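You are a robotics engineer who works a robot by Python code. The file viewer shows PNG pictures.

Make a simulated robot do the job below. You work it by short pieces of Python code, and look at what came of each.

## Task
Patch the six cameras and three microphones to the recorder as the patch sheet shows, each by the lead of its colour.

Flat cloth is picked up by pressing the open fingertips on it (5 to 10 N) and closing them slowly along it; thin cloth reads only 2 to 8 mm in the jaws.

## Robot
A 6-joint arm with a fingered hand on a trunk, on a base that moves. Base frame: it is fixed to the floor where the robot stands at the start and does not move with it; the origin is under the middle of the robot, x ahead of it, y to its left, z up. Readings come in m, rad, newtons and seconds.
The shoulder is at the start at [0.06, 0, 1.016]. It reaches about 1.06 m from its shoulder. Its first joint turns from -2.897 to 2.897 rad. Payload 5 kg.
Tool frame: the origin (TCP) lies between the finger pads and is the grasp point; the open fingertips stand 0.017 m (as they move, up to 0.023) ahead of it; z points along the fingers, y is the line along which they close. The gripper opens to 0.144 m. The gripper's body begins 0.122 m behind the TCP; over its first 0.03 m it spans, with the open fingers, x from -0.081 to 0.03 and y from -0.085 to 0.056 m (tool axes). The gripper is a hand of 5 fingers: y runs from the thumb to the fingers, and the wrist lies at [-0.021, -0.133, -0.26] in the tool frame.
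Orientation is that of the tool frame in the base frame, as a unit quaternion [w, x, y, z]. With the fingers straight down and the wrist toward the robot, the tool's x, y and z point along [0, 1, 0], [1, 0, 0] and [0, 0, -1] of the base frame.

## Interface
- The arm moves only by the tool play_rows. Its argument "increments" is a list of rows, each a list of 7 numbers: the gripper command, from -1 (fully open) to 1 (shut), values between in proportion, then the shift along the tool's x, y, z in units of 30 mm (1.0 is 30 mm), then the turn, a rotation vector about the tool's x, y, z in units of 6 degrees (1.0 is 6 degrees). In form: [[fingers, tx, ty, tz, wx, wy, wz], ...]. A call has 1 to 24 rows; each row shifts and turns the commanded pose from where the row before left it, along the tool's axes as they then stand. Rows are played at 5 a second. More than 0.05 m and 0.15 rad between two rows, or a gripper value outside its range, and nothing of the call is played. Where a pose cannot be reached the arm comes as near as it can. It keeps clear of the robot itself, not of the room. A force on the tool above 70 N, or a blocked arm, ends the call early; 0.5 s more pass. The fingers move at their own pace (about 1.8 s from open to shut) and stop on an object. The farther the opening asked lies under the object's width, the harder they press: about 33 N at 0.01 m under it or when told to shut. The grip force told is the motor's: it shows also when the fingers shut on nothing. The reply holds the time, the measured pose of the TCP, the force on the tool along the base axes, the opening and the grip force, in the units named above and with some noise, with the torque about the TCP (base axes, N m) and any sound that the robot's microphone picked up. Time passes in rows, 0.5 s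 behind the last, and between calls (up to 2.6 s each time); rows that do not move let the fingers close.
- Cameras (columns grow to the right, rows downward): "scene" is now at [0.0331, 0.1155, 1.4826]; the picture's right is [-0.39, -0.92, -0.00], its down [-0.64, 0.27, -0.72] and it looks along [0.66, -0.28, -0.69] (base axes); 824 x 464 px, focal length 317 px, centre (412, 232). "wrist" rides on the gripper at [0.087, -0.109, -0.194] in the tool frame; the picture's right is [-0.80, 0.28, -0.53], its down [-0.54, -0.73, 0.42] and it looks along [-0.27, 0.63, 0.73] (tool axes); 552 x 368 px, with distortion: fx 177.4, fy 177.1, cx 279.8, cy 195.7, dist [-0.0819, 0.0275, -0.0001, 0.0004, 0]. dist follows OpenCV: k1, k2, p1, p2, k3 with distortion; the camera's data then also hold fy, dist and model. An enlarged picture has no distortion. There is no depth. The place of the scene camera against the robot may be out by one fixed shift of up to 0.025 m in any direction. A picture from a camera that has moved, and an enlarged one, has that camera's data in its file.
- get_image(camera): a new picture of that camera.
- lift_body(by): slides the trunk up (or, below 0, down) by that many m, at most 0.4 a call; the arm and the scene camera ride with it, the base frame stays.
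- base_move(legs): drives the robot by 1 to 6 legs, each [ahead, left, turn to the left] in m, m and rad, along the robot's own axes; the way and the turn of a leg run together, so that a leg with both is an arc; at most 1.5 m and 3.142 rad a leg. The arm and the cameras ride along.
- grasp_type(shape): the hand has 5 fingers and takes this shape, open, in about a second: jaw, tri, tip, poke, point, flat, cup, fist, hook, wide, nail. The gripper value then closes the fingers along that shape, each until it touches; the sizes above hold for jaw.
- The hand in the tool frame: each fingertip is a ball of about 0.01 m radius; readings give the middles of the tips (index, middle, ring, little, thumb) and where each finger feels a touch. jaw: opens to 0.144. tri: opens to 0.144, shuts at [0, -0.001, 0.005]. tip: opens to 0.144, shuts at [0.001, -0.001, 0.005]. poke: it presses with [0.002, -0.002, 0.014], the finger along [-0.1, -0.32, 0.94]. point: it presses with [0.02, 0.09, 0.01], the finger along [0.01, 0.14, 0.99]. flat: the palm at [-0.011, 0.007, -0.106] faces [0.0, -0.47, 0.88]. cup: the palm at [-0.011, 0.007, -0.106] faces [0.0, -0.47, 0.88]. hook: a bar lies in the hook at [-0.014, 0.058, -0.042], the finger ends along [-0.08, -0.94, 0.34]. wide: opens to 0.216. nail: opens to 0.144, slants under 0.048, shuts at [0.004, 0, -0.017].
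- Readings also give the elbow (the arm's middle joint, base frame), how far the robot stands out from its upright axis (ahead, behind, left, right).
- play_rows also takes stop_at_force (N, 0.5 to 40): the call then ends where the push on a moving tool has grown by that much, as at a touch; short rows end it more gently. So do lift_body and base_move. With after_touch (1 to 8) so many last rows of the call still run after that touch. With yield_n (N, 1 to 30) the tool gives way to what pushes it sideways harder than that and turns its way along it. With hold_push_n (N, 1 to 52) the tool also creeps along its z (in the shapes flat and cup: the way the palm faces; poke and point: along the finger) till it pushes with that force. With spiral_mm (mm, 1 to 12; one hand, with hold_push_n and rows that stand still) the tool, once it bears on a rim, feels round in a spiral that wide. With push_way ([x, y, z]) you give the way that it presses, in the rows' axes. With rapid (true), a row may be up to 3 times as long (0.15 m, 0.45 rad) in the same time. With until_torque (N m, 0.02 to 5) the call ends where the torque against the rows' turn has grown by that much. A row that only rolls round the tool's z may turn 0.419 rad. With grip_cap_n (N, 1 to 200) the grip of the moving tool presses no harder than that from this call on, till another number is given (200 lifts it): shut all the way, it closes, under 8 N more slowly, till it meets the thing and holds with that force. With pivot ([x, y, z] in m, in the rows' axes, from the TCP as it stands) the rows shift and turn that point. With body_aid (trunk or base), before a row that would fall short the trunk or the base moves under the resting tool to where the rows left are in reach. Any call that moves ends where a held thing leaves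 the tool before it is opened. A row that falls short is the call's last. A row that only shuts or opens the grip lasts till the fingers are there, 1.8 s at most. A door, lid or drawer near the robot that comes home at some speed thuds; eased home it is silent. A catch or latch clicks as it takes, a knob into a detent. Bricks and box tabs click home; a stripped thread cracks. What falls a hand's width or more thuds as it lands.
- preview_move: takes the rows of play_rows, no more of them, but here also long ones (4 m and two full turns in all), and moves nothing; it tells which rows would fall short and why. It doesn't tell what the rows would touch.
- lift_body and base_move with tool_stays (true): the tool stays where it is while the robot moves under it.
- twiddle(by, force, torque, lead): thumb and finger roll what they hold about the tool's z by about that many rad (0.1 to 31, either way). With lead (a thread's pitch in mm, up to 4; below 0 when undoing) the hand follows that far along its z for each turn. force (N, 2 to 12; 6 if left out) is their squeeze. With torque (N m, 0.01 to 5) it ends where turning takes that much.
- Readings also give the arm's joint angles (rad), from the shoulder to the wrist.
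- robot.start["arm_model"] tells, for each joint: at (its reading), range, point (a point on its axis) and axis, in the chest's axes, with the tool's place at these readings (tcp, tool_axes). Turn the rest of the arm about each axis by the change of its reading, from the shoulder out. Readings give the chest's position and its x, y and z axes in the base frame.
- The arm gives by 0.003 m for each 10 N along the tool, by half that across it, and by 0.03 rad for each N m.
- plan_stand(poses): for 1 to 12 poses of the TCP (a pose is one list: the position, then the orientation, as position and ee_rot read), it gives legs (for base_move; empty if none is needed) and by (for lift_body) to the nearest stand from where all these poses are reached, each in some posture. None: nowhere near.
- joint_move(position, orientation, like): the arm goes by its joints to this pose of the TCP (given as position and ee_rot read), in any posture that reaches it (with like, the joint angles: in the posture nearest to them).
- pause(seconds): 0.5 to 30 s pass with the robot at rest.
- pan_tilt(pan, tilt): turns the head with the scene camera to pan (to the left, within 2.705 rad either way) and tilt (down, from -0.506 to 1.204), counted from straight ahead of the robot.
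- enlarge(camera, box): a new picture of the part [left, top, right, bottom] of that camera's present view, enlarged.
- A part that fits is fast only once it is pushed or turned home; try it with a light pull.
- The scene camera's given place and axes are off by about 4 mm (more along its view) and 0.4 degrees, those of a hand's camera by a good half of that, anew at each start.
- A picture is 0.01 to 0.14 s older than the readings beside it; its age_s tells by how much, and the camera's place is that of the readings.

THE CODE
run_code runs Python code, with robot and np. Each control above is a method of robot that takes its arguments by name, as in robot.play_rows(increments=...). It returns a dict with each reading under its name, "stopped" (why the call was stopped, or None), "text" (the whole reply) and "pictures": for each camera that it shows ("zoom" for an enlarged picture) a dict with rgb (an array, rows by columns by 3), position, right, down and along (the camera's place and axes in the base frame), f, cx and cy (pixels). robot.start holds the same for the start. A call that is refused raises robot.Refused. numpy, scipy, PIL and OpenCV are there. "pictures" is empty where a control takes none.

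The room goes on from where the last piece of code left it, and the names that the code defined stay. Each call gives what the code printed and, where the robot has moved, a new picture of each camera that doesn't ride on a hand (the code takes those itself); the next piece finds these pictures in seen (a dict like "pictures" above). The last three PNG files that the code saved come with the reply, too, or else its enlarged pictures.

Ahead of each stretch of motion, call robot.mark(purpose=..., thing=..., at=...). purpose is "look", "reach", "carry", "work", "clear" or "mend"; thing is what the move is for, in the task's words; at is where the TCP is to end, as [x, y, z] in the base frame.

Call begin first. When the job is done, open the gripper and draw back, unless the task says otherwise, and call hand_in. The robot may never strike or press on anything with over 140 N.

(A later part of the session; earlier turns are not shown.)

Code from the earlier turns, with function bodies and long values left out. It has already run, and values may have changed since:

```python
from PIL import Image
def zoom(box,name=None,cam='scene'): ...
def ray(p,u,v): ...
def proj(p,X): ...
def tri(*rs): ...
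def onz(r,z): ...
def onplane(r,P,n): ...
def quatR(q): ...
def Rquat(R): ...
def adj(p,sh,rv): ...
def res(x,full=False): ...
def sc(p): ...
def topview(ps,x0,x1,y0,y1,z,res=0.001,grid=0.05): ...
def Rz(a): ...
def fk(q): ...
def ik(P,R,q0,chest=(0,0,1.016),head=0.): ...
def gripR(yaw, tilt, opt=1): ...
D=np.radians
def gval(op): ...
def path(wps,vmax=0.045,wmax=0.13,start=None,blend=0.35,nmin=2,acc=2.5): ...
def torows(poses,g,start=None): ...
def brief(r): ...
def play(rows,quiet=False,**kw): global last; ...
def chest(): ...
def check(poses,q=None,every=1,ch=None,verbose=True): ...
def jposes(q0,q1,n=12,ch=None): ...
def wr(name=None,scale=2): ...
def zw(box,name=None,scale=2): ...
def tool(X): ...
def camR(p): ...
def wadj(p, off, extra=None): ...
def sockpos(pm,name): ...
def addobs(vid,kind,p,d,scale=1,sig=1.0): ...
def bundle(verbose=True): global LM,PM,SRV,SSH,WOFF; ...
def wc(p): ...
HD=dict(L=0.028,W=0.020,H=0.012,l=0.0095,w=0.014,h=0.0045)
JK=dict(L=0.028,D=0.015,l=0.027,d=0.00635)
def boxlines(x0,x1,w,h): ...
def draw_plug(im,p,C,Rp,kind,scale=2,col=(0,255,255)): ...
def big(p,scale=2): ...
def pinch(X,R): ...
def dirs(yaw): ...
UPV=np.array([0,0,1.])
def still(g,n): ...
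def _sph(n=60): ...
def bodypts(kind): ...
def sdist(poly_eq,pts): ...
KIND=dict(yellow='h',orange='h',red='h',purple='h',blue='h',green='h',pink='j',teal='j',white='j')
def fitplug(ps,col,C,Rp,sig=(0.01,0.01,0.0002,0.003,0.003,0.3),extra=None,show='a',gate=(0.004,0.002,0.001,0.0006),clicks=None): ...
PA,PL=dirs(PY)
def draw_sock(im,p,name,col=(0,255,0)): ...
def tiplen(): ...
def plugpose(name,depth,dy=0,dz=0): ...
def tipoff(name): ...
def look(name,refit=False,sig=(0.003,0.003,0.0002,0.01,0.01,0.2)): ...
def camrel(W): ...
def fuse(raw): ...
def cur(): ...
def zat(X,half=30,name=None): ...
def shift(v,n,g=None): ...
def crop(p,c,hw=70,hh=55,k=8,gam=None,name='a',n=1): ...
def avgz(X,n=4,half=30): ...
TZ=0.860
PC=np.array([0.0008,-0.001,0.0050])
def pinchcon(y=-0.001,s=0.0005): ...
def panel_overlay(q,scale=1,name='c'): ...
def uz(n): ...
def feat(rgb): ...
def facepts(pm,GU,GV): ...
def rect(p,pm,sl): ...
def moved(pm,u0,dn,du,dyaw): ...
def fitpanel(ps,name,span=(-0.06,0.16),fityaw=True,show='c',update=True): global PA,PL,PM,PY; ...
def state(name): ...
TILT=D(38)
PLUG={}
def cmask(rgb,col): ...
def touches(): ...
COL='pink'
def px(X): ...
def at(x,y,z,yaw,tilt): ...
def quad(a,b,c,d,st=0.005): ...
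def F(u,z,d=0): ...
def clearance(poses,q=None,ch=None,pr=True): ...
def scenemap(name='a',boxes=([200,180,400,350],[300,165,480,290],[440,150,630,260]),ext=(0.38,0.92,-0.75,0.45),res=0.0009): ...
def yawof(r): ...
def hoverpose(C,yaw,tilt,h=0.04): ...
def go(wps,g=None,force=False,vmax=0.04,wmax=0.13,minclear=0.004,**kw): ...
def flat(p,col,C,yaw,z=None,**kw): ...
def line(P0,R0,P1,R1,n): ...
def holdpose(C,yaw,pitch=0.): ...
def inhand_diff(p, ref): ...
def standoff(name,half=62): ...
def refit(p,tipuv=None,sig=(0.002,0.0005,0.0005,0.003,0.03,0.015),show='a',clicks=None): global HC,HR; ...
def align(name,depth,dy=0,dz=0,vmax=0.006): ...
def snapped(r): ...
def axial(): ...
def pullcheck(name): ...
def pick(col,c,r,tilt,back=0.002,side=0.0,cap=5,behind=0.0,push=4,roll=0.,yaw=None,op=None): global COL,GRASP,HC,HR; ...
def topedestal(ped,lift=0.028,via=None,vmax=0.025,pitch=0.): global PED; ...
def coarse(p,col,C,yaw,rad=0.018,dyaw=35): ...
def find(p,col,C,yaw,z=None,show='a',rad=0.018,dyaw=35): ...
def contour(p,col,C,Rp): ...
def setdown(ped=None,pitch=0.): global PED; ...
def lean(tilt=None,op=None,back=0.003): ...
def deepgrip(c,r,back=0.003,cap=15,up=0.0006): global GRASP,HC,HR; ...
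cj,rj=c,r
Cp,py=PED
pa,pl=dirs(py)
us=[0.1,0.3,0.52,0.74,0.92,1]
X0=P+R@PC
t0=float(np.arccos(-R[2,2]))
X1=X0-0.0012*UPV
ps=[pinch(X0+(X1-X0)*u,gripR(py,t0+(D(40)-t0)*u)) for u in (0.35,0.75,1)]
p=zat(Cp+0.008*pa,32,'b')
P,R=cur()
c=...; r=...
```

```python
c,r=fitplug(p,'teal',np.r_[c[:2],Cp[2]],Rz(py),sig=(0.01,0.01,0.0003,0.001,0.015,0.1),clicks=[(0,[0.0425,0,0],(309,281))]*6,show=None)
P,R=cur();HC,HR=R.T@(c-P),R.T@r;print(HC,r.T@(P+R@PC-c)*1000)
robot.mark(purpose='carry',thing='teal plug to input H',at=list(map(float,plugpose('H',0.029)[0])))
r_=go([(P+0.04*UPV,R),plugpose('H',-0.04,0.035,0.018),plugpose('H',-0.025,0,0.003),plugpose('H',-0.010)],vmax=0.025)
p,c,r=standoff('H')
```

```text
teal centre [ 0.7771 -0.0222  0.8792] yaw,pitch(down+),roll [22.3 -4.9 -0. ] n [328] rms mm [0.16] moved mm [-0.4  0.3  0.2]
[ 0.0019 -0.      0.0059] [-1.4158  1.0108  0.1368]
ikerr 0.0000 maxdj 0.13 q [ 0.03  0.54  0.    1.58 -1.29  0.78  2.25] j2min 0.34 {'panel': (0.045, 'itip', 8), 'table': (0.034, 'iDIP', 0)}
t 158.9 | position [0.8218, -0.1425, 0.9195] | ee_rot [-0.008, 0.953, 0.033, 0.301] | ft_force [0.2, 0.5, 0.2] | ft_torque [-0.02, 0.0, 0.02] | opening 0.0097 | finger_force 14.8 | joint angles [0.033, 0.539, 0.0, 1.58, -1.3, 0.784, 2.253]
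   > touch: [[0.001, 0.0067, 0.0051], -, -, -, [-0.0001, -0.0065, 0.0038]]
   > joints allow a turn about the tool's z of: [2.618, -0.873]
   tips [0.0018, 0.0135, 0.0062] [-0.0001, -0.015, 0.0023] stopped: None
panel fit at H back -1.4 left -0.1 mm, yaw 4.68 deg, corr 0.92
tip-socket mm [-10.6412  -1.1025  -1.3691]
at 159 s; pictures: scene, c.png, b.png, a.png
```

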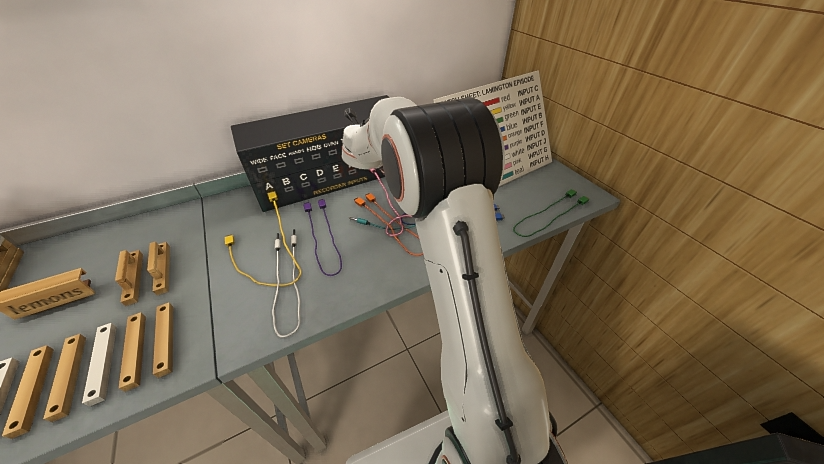

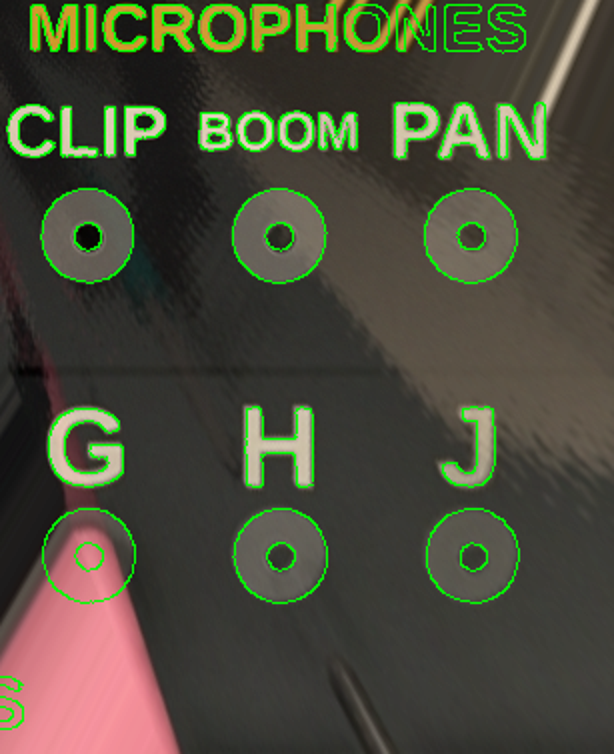

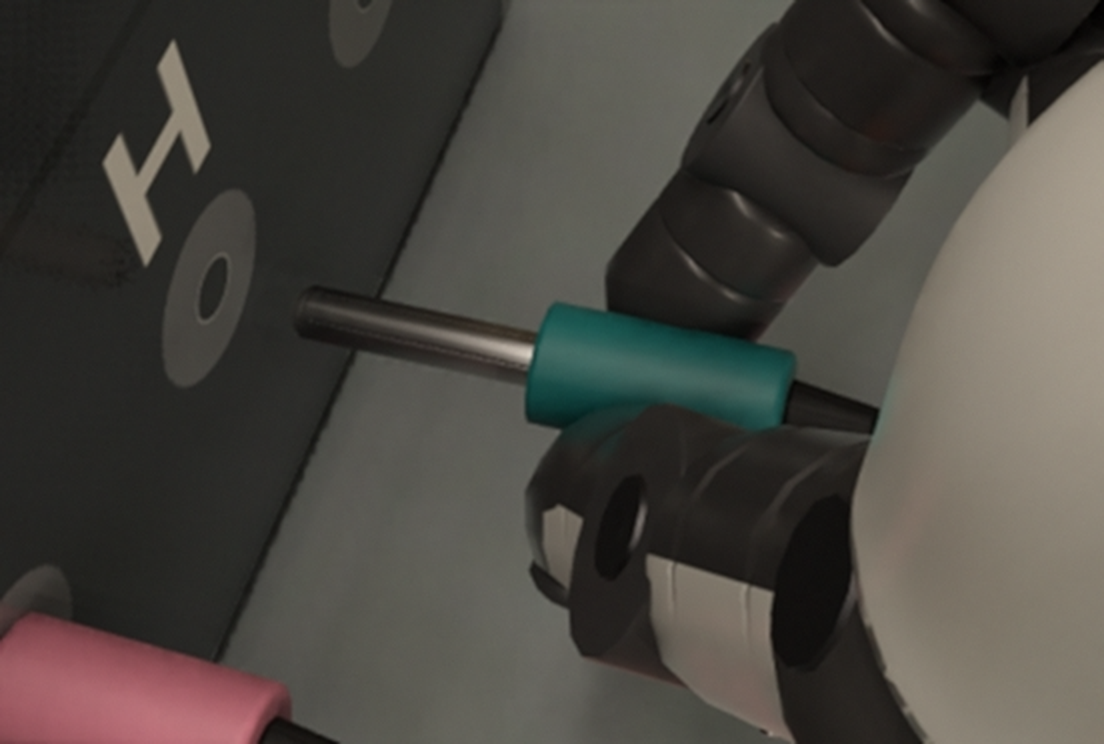

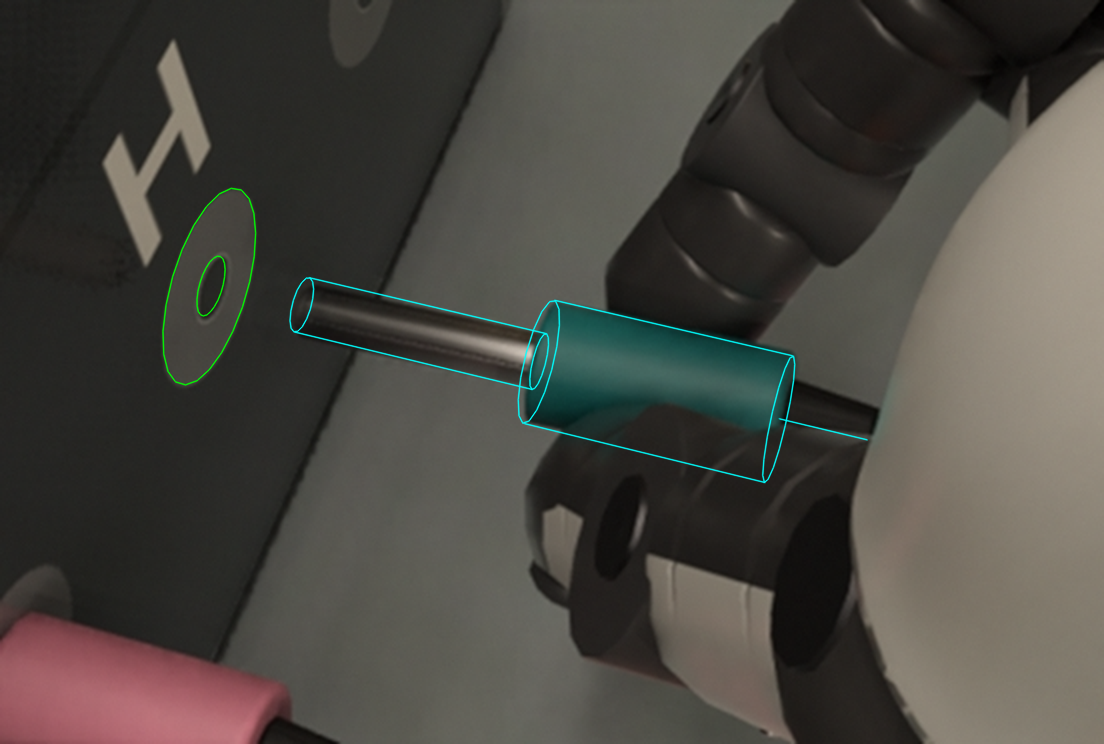

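```python
p=look('H')
```

```text
tip-socket mm [-10.6412  -1.1025  -1.3691]
at 159 s; pictures: b.png, a.png
```

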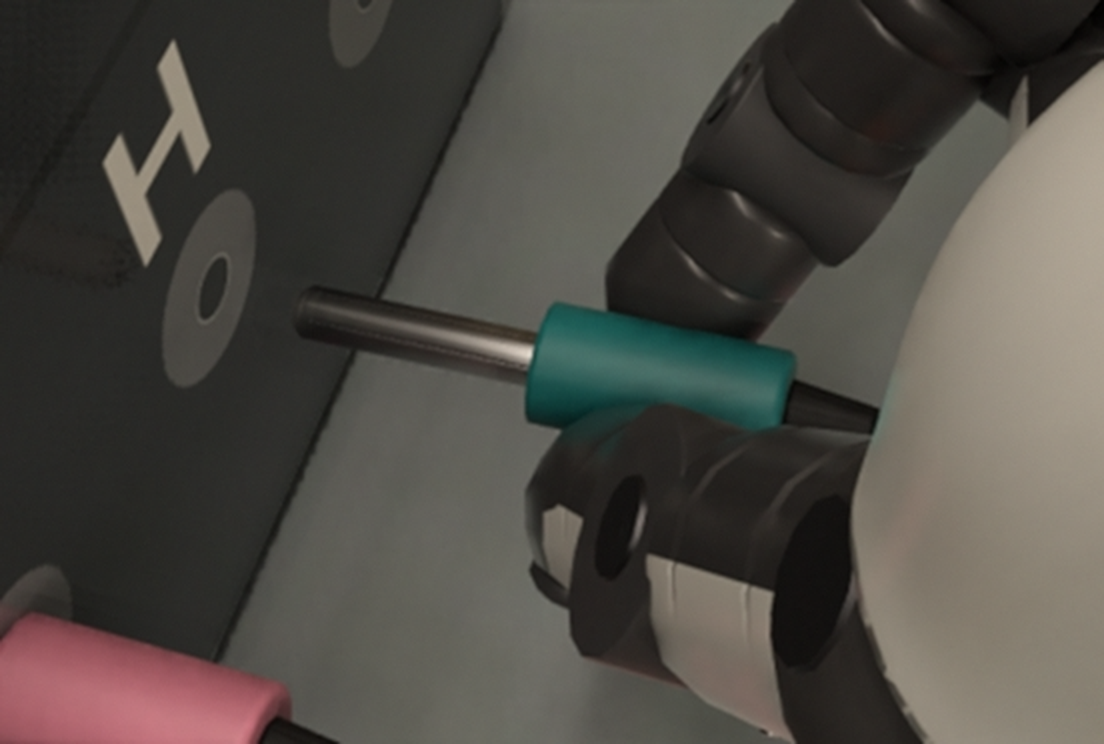

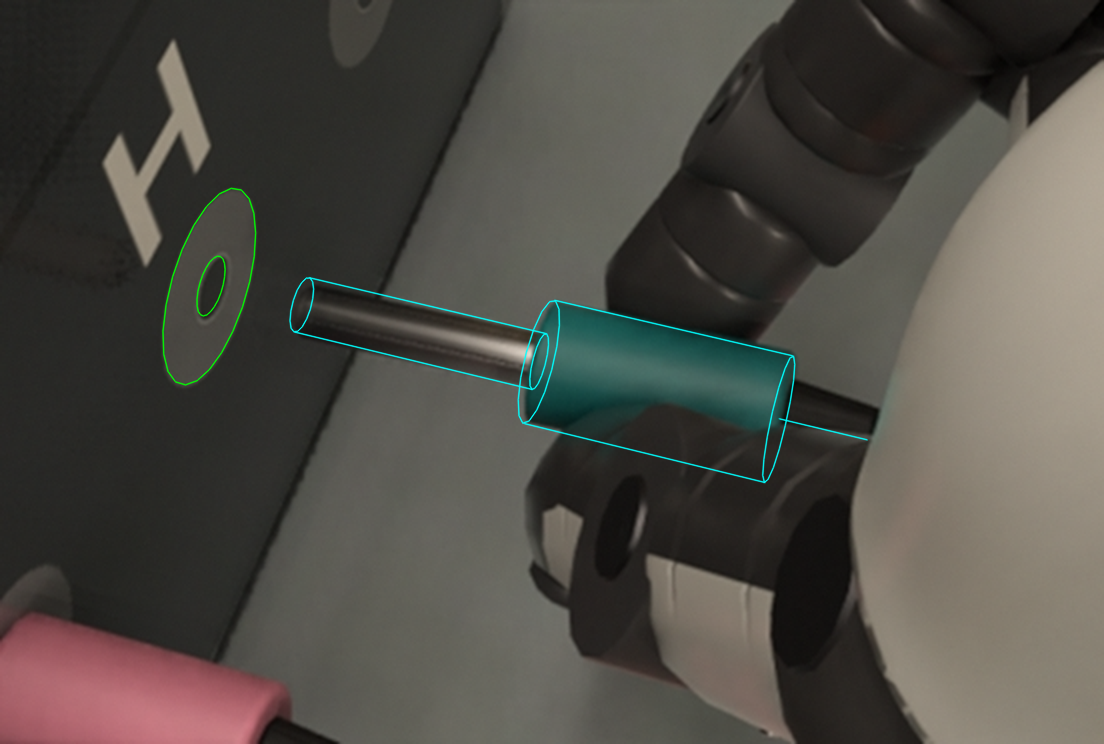

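```python
p=p[0] if isinstance(p,tuple) else p
c,r=refit(p,(307,313));print(tipoff('H'))
```

```text
teal centre [ 0.8259 -0.1417  0.9144] yaw,pitch(down+),roll [ 6.1  0.4 -0.2] n [407] rms mm [0.21] moved mm [-0.4 -0.2 -0.2]
[-11.0602  -0.3567  -1.5718]
at 159 s; pictures: a.png
```

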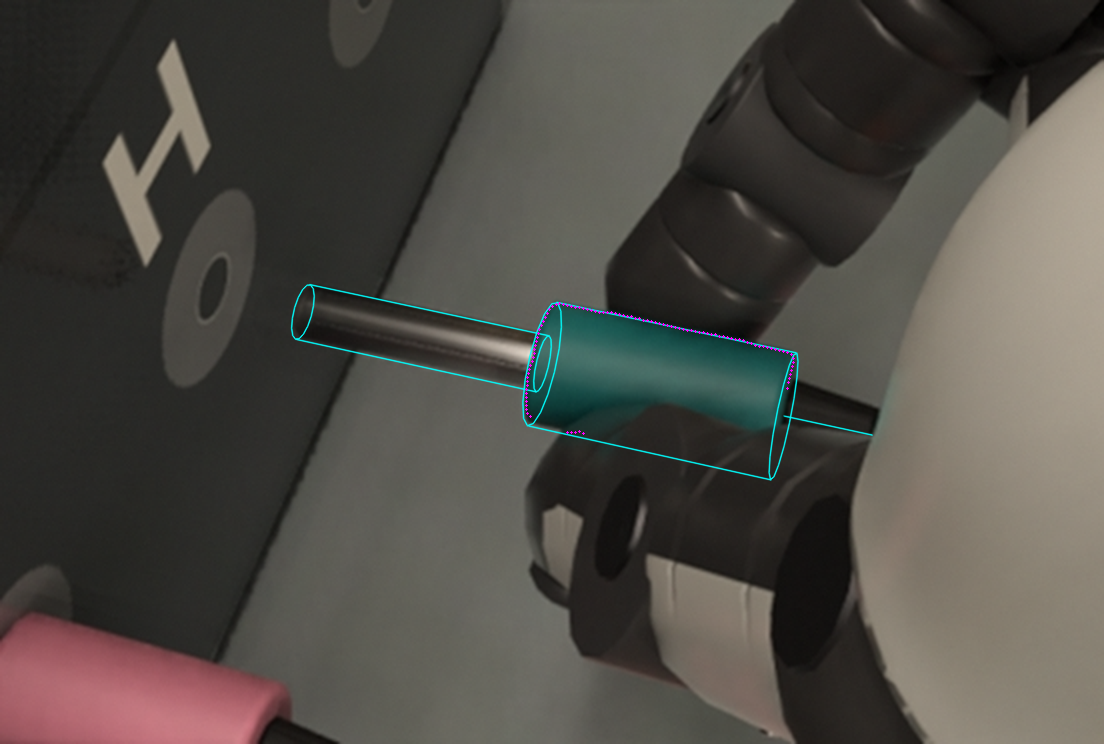

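```python
def szat(X,half=39):
    s=robot.get_image(camera='scene')['pictures']['scene'];u,v=proj(sc(s),X);hw=half*824/464
    u=np.clip(u,hw,824-hw);v=np.clip(v,half,464-half)
    return sc(zoom([u-hw,v-half,u+hw,v+half]))
q=szat(sockpos(PM,'H'),25);im=big(q);P,R=cur();Image.fromarray(im).save('b.png');draw_plug(im,q,P+R@HC,R@HR,'j');draw_sock(im,q,'H');Image.fromarray(im).save('a.png')
```

```text
at 159 s; pictures: b.png, a.png
```

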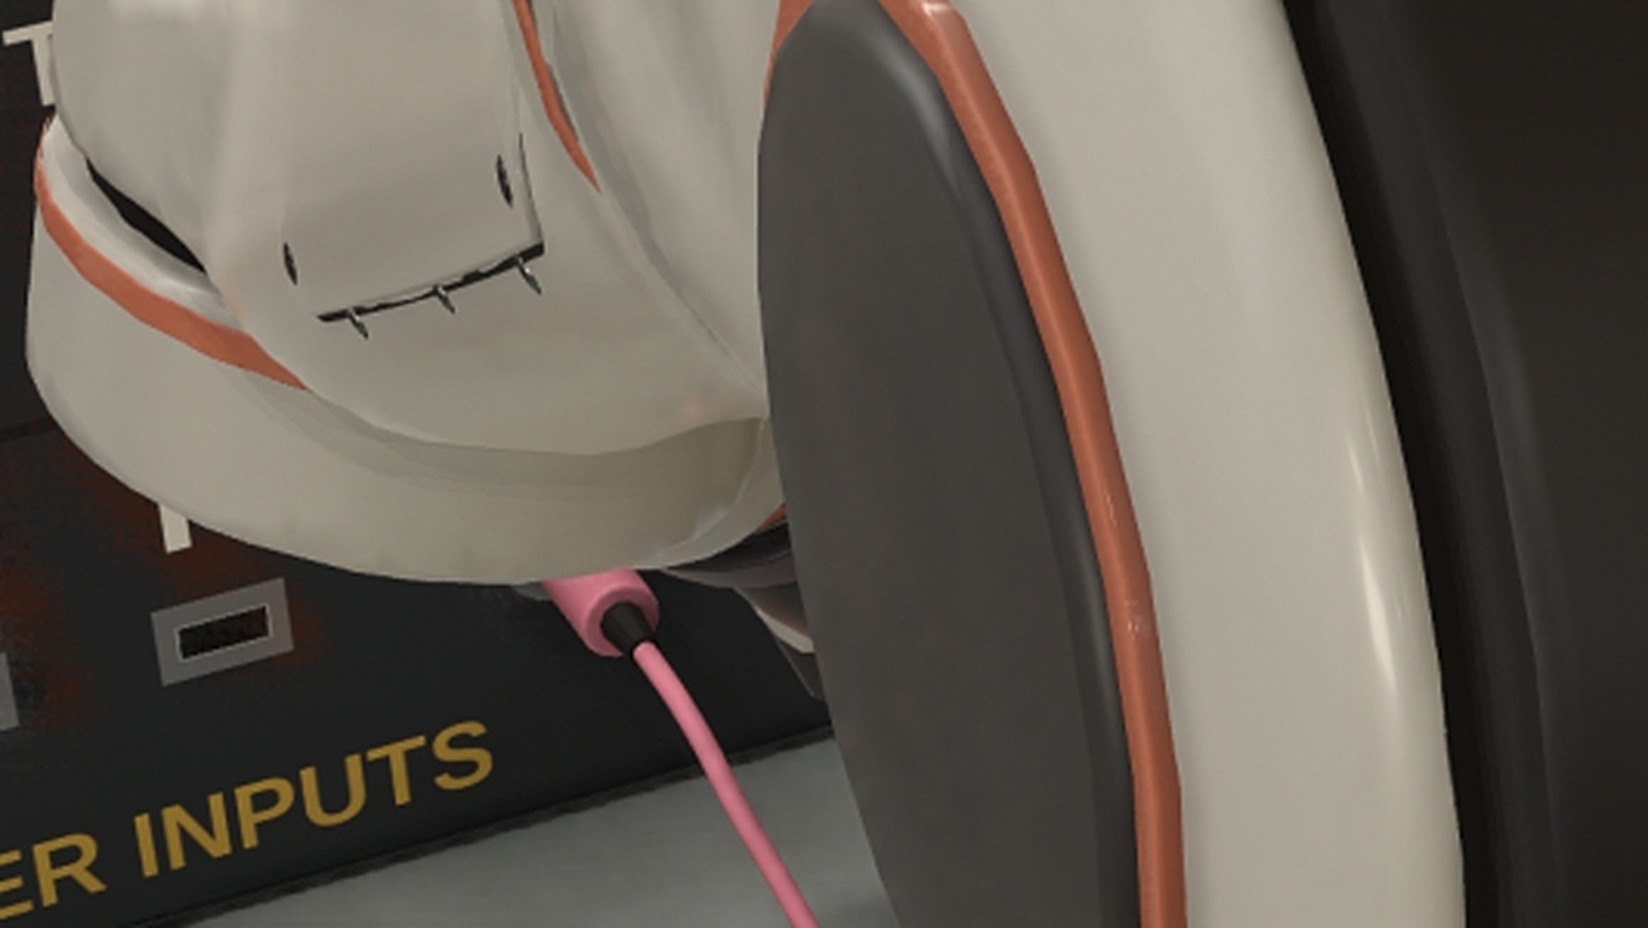

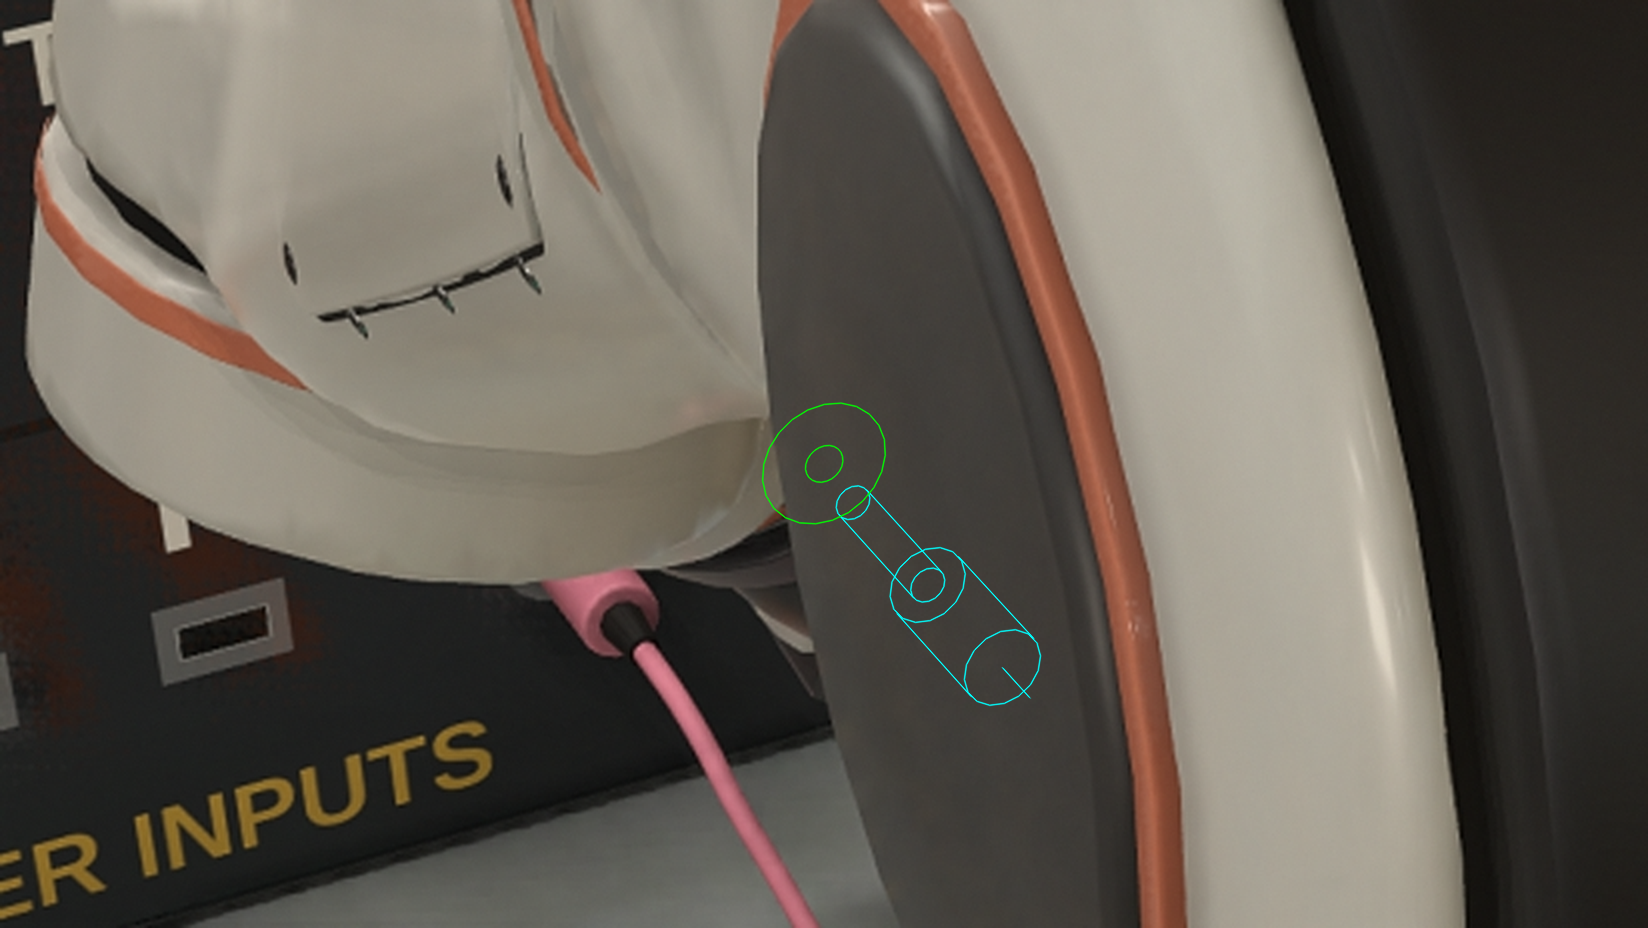

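```python
robot.mark(purpose='work',thing='teal plug into recorder input H',at=list(map(float,plugpose('H',0.029)[0])))
align('H',-0.003,dz=0.0008);state('H');p,c,r=look('H')
```

```text
tip [-1.7 -0.2  0.9]
pinch-socket [-45.7   1.2   1. ] F [ 0.3 -0.9 -0.1] T [-0.03, 0.03, -0.01] grip 15.5 op 0.0097 tips [0.0018 0.0135 0.0062] [-0.0001 -0.015   0.0023] []
tip-socket mm [-1.6852 -0.1912  0.9345]
at 160 s; pictures: scene, b.png, a.png
```

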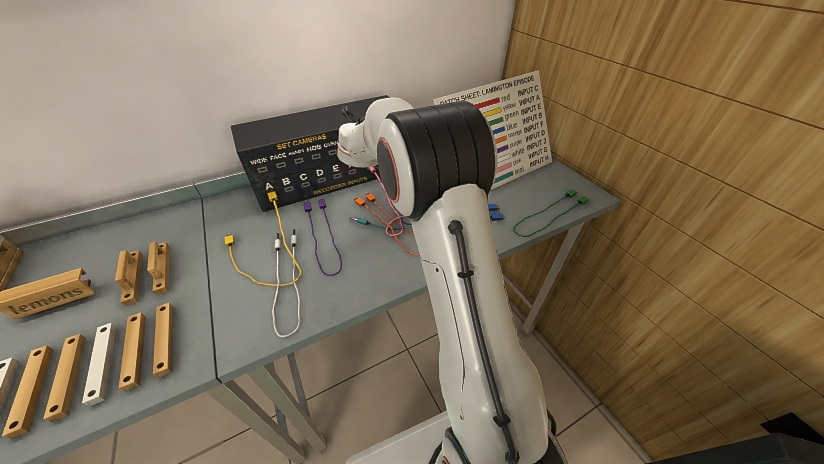

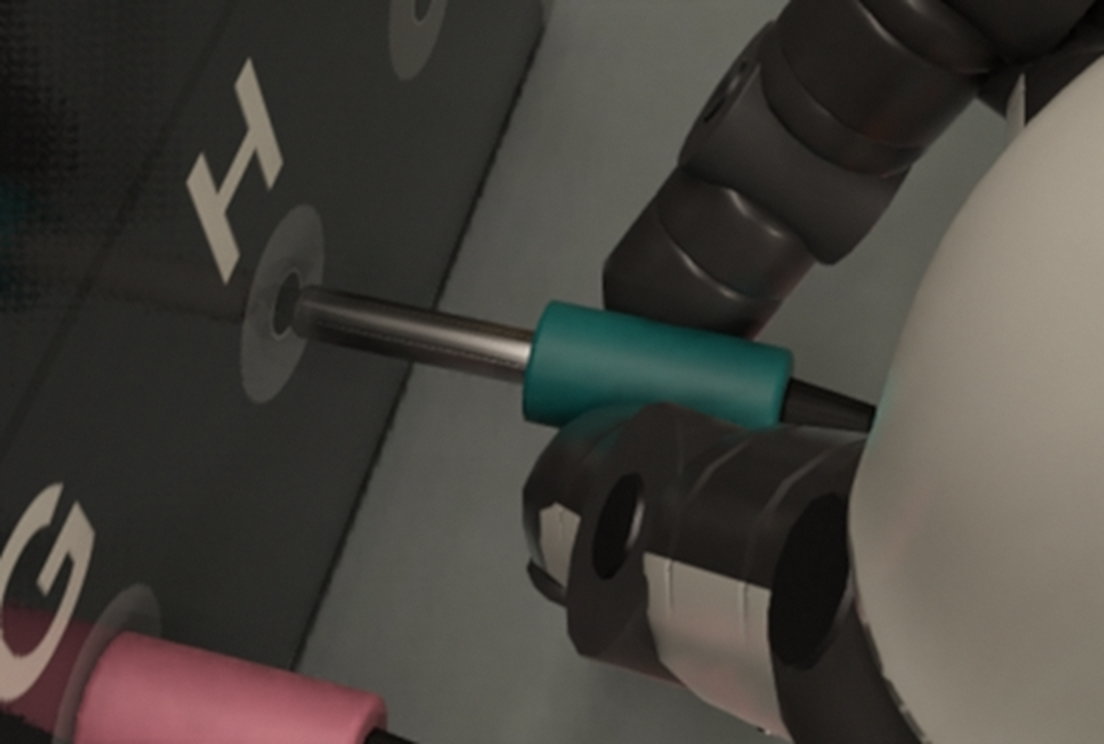

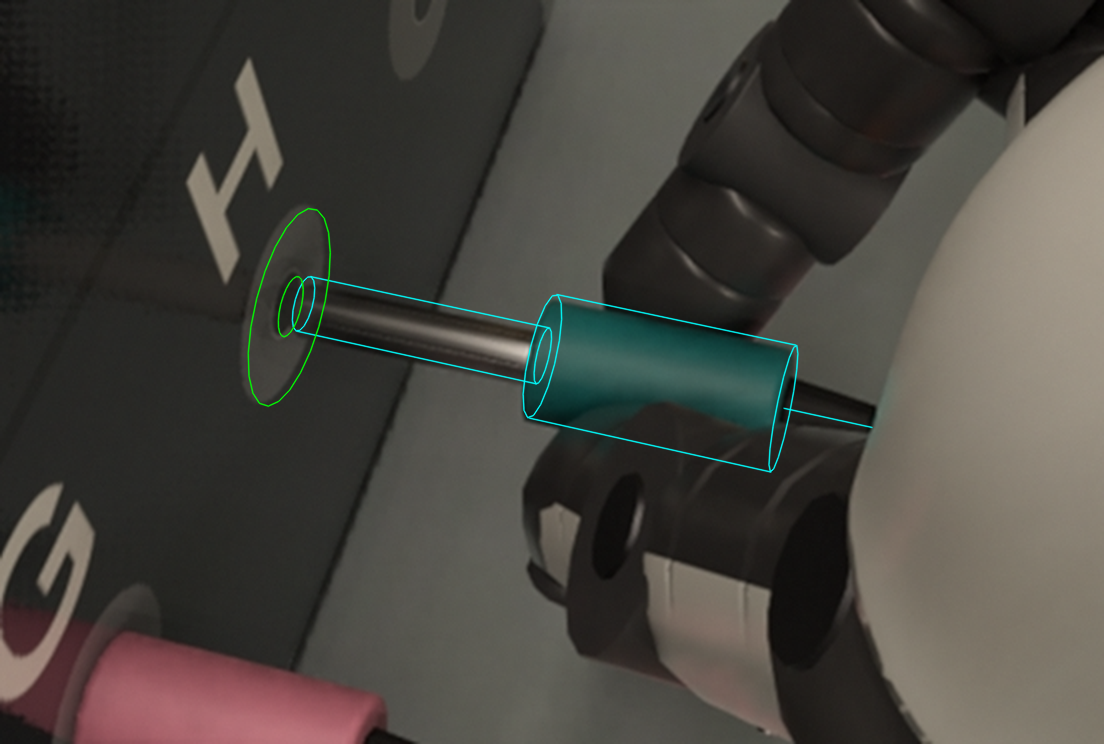

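```python
r_=play(shift(PA*0.008,4)+shift(PA*0.018,4),stop_at_force=4,quiet=True);print(r_['stopped'],tipoff('H').round(1));state('H');p,c,r=look('H')
```

```text
stopped in row 4: the force on the tool changed by as much as was asked; the commanded pose now lies on the row's line, as far along as the tool got [1.2 0.2 0.8]
pinch-socket [-42.8   1.6   0.9] F [-1.5 -0.1 -0.1] T [0.02, 0.01, -0.03] grip 15.2 op 0.0096 tips [0.0018 0.0135 0.0062] [-0.001  -0.0147  0.0031] []
tip-socket mm [1.1544 0.1783 0.8345]
at 161 s; pictures: scene, b.png, a.png
```

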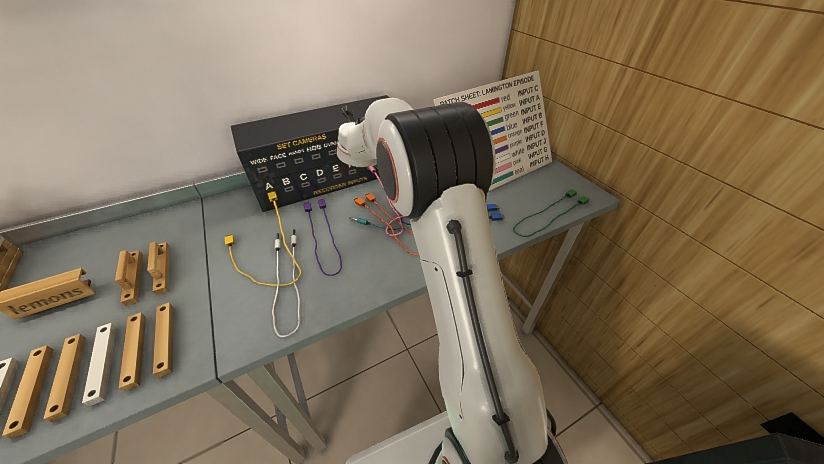

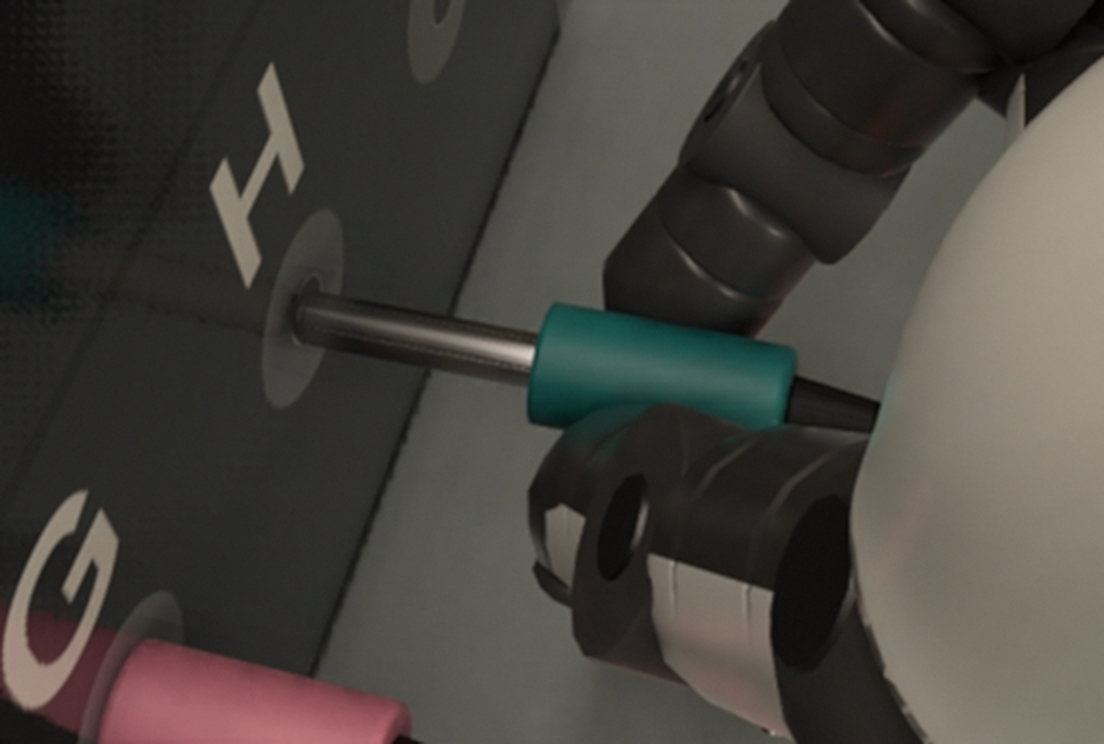

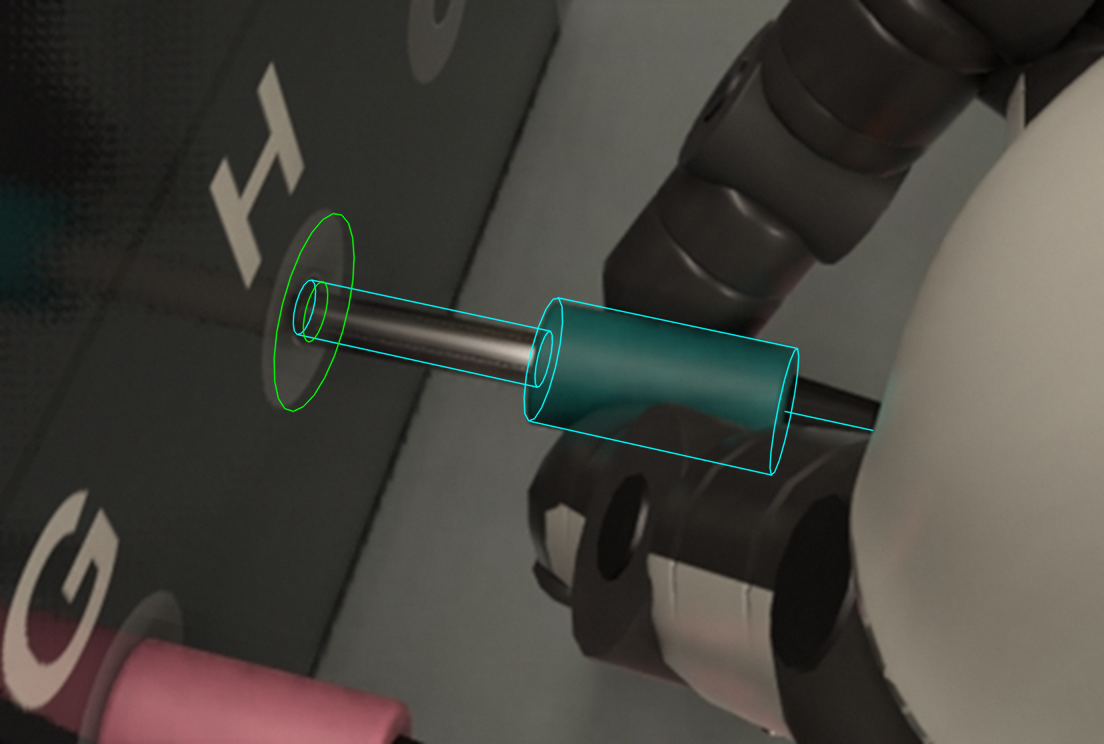

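```python
def onface(p,uv,name):
    d=ray(p,np.array(uv)/2);d=np.array(d).reshape(-1)[-3:];o=np.array(p['position']);S=sockpos(PM,name)
    return o+d*((S-o)@PA)/(d@PA)
p=avgz(sockpos(PM,'H'),4,15);im=big(p);im=np.clip(im.astype(float)*2.2,0,255).astype(np.uint8);Image.fromarray(im).save('a.png')
```

```text
at 161 s; pictures: a.png
```

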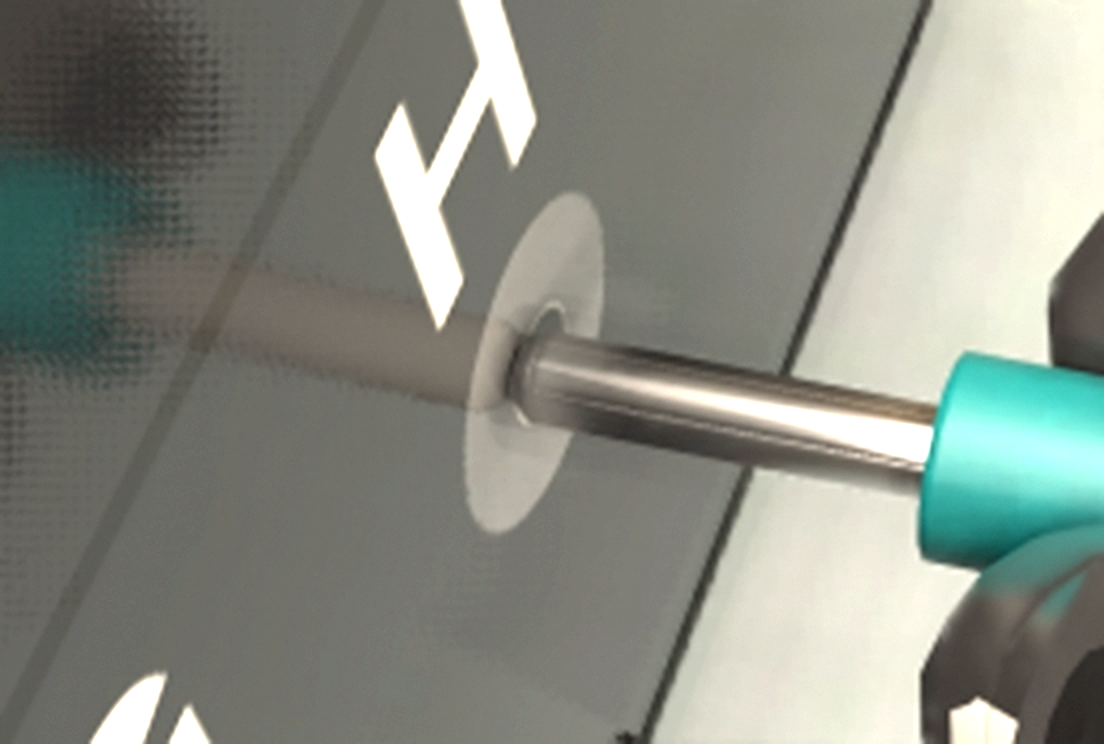

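```python
def onface(p,uv,name):
    o,d=ray(p,uv[0]/2,uv[1]/2);S=sockpos(PM,name)
    return o+d*((S-o)@PA)/(d@PA)
B=np.array([PA,PL,UPV])
for t in [(522,372),(526,374),(518,370)]: print((B@(onface(p,t,'H')-onface(p,(537,363),'H'))*1000).round(1))
print(B@(onface(p,(537,363),'H')-sockpos(PM,'H'))*1000)
```

```text
[-0.   1.8  1.8]
[0.  1.5 1. ]
[-0.   2.2  2.6]
[-0.      1.8167  3.7028]
at 161 s; pictures: none, as the robot has not moved
```

```python
def nudge(name,dy,dz,back=0.0015,depth=0.026):
    play(shift(-PA*back+PL*dy*0.5+UPV*dz*0.5,1)+shift(PL*dy*0.5+UPV*dz*0.5,1),quiet=True);print('tip',tipoff(name).round(1))
    r_=play(shift(PA*0.006,3)+shift(PA*(depth-0.006),4),stop_at_force=4,quiet=True);print(bool(r_['stopped']),tipoff(name).round(1));state(name);return r_
r_=nudge('H',-0.0016,-0.0016);p,c,r=look('H')
```

```text
tip [ 0.9 -2.2 -1.3]
True [13.2 -2.1 -0.8]
pinch-socket [-30.8  -0.7  -0.7] F [ 2.1  0.7 -0.6] T [0.0, 0.02, 0.02] grip 15.1 op 0.0093 tips [0.0018 0.0127 0.0056] [ 0.0013 -0.0155  0.0043] []
tip-socket mm [13.2076 -2.1131 -0.7655]
at 164 s; pictures: scene, b.png, a.png
```

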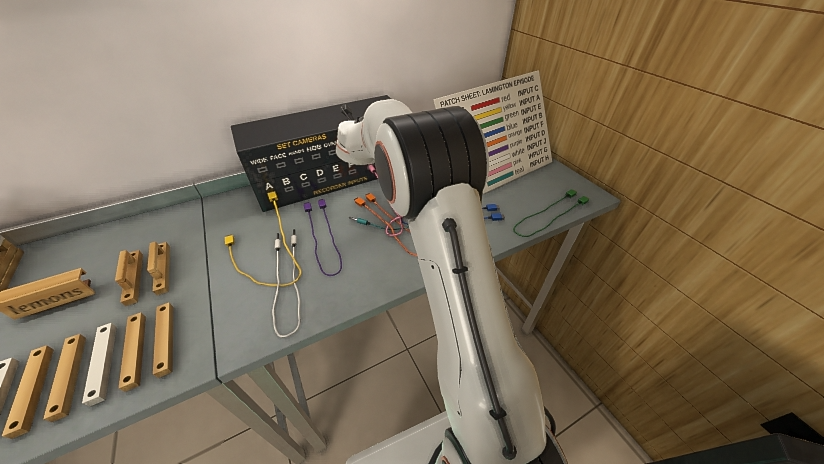

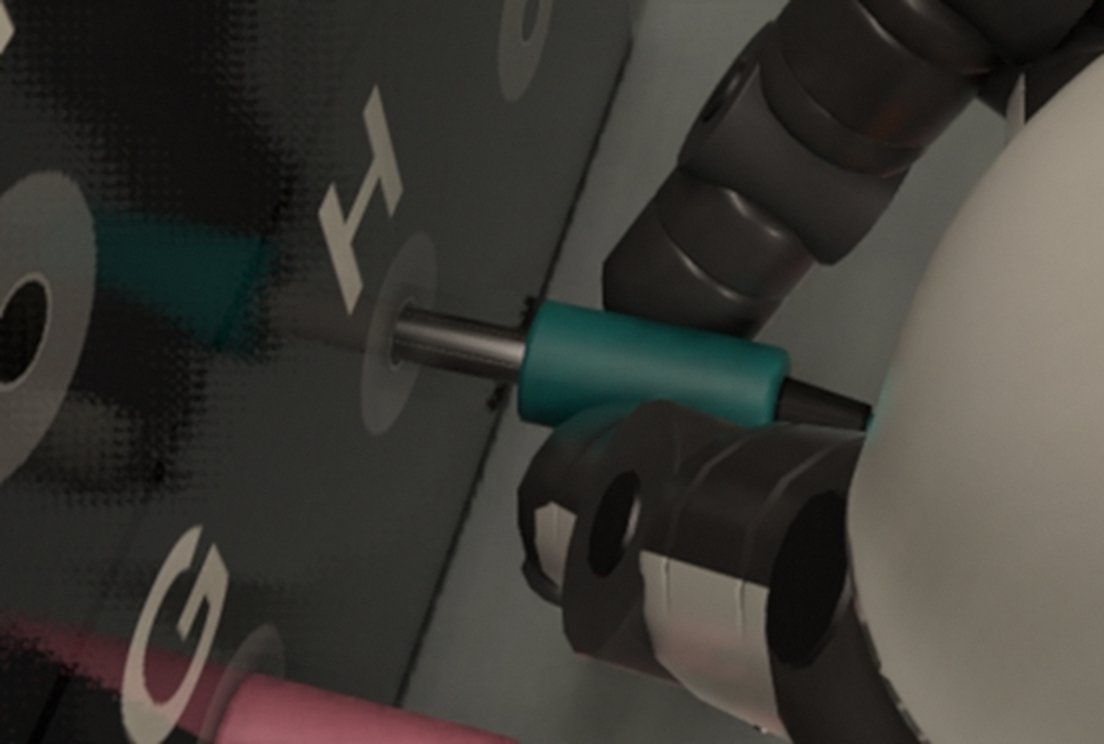

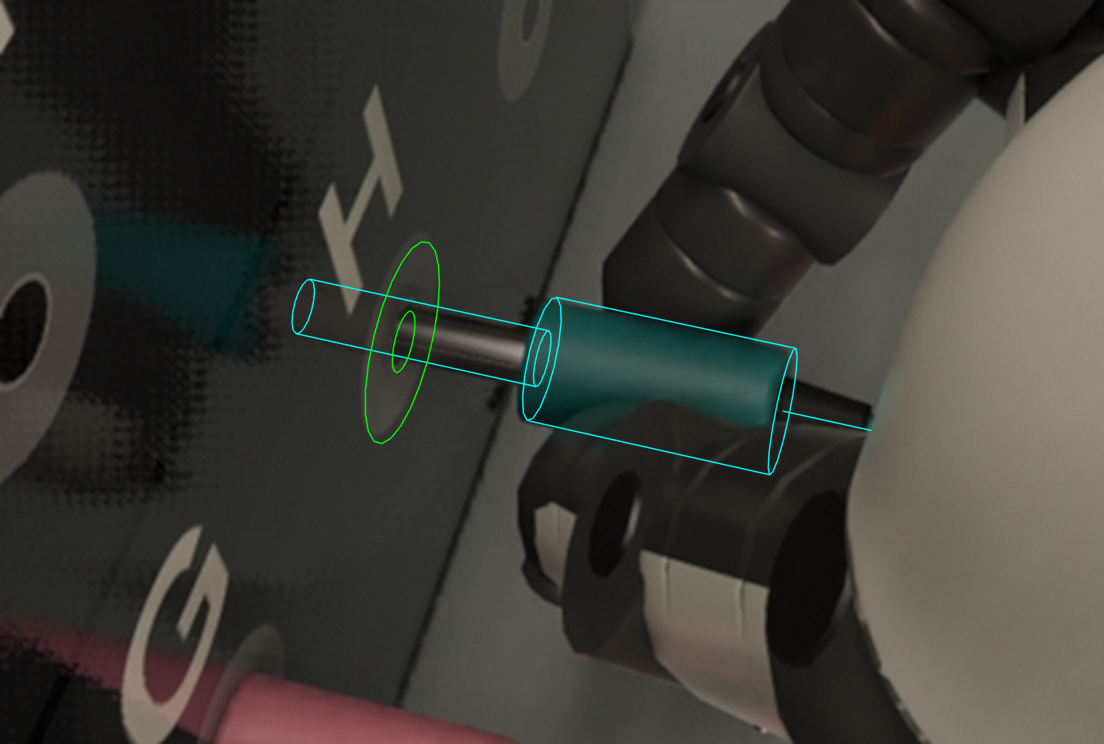

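```python
def pushhome(name,extra=0.002,fmax=14,steps=6):
    rem=tiplen_in()-tipoff(name)[0]/1000+extra
    n=max(2,int(np.ceil(rem/0.003)))
    r_=play(shift(PA*rem,n),quiet=True);state(name);ok=snapped(r_)
    for i in range(steps):
        if ok or -axial()>fmax: break
        r_=play(shift(PA*0.0018,1),quiet=True);state(name);ok=snapped(r_)
    print('snap' if ok else 'NO SNAP',tipoff(name).round(1));return ok
def tiplen_in(): return JK['l'] if KIND[COL]=='j' else HD['l']
ok=pushhome('H')
if ok: print('holds',pullcheck('H'))
p,c,r=look('H')
```

```text
pinch-socket [-15.9   0.2  -2.5] F [-10.3   1.2   0.5] T [0.0, 0.05, -0.04] grip 15.0 op 0.0093 tips [0.0014 0.0133 0.0061] [-0.0021 -0.0146  0.0029] []
pinch-socket [-14.1  -1.   -2.3] F [-9.1  0.9 -0.2] T [-0.01, 0.03, -0.05] grip 15.4 op 0.0093 tips [0.0014 0.0133 0.0061] [-0.0021 -0.0146  0.0029] []
pinch-socket [-13.   -0.4  -1.3] F [-8.6  1.3  0. ] T [-0.01, 0.02, -0.03] grip 14.9 op 0.0093 tips [0.0014 0.0133 0.0061] [-0.0018 -0.0153  0.004 ] []
pinch-socket [-9.2 -0.9 -1.1] F [-9.4  0.9 -0.7] T [0.02, 0.05, 0.0] grip 14.7 op 0.0093 tips [0.0014 0.0133 0.0061] [ 0.0002 -0.0149  0.0038] ['heard: snap']
snap [34.7 -2.4 -1.4]
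pinch-socket [-11.8  -0.4  -1.6] F [ 3.1 -1.2 -2.5] T [-0.03, 0.0, 0.05] grip 15.1 op 0.0093 tips [0.0022 0.0127 0.0063] [ 0.0014 -0.0151  0.0047] []
holds True
tip-socket mm [32.194  -1.5844 -1.7592]
at 168 s; pictures: scene, b.png, a.png
```

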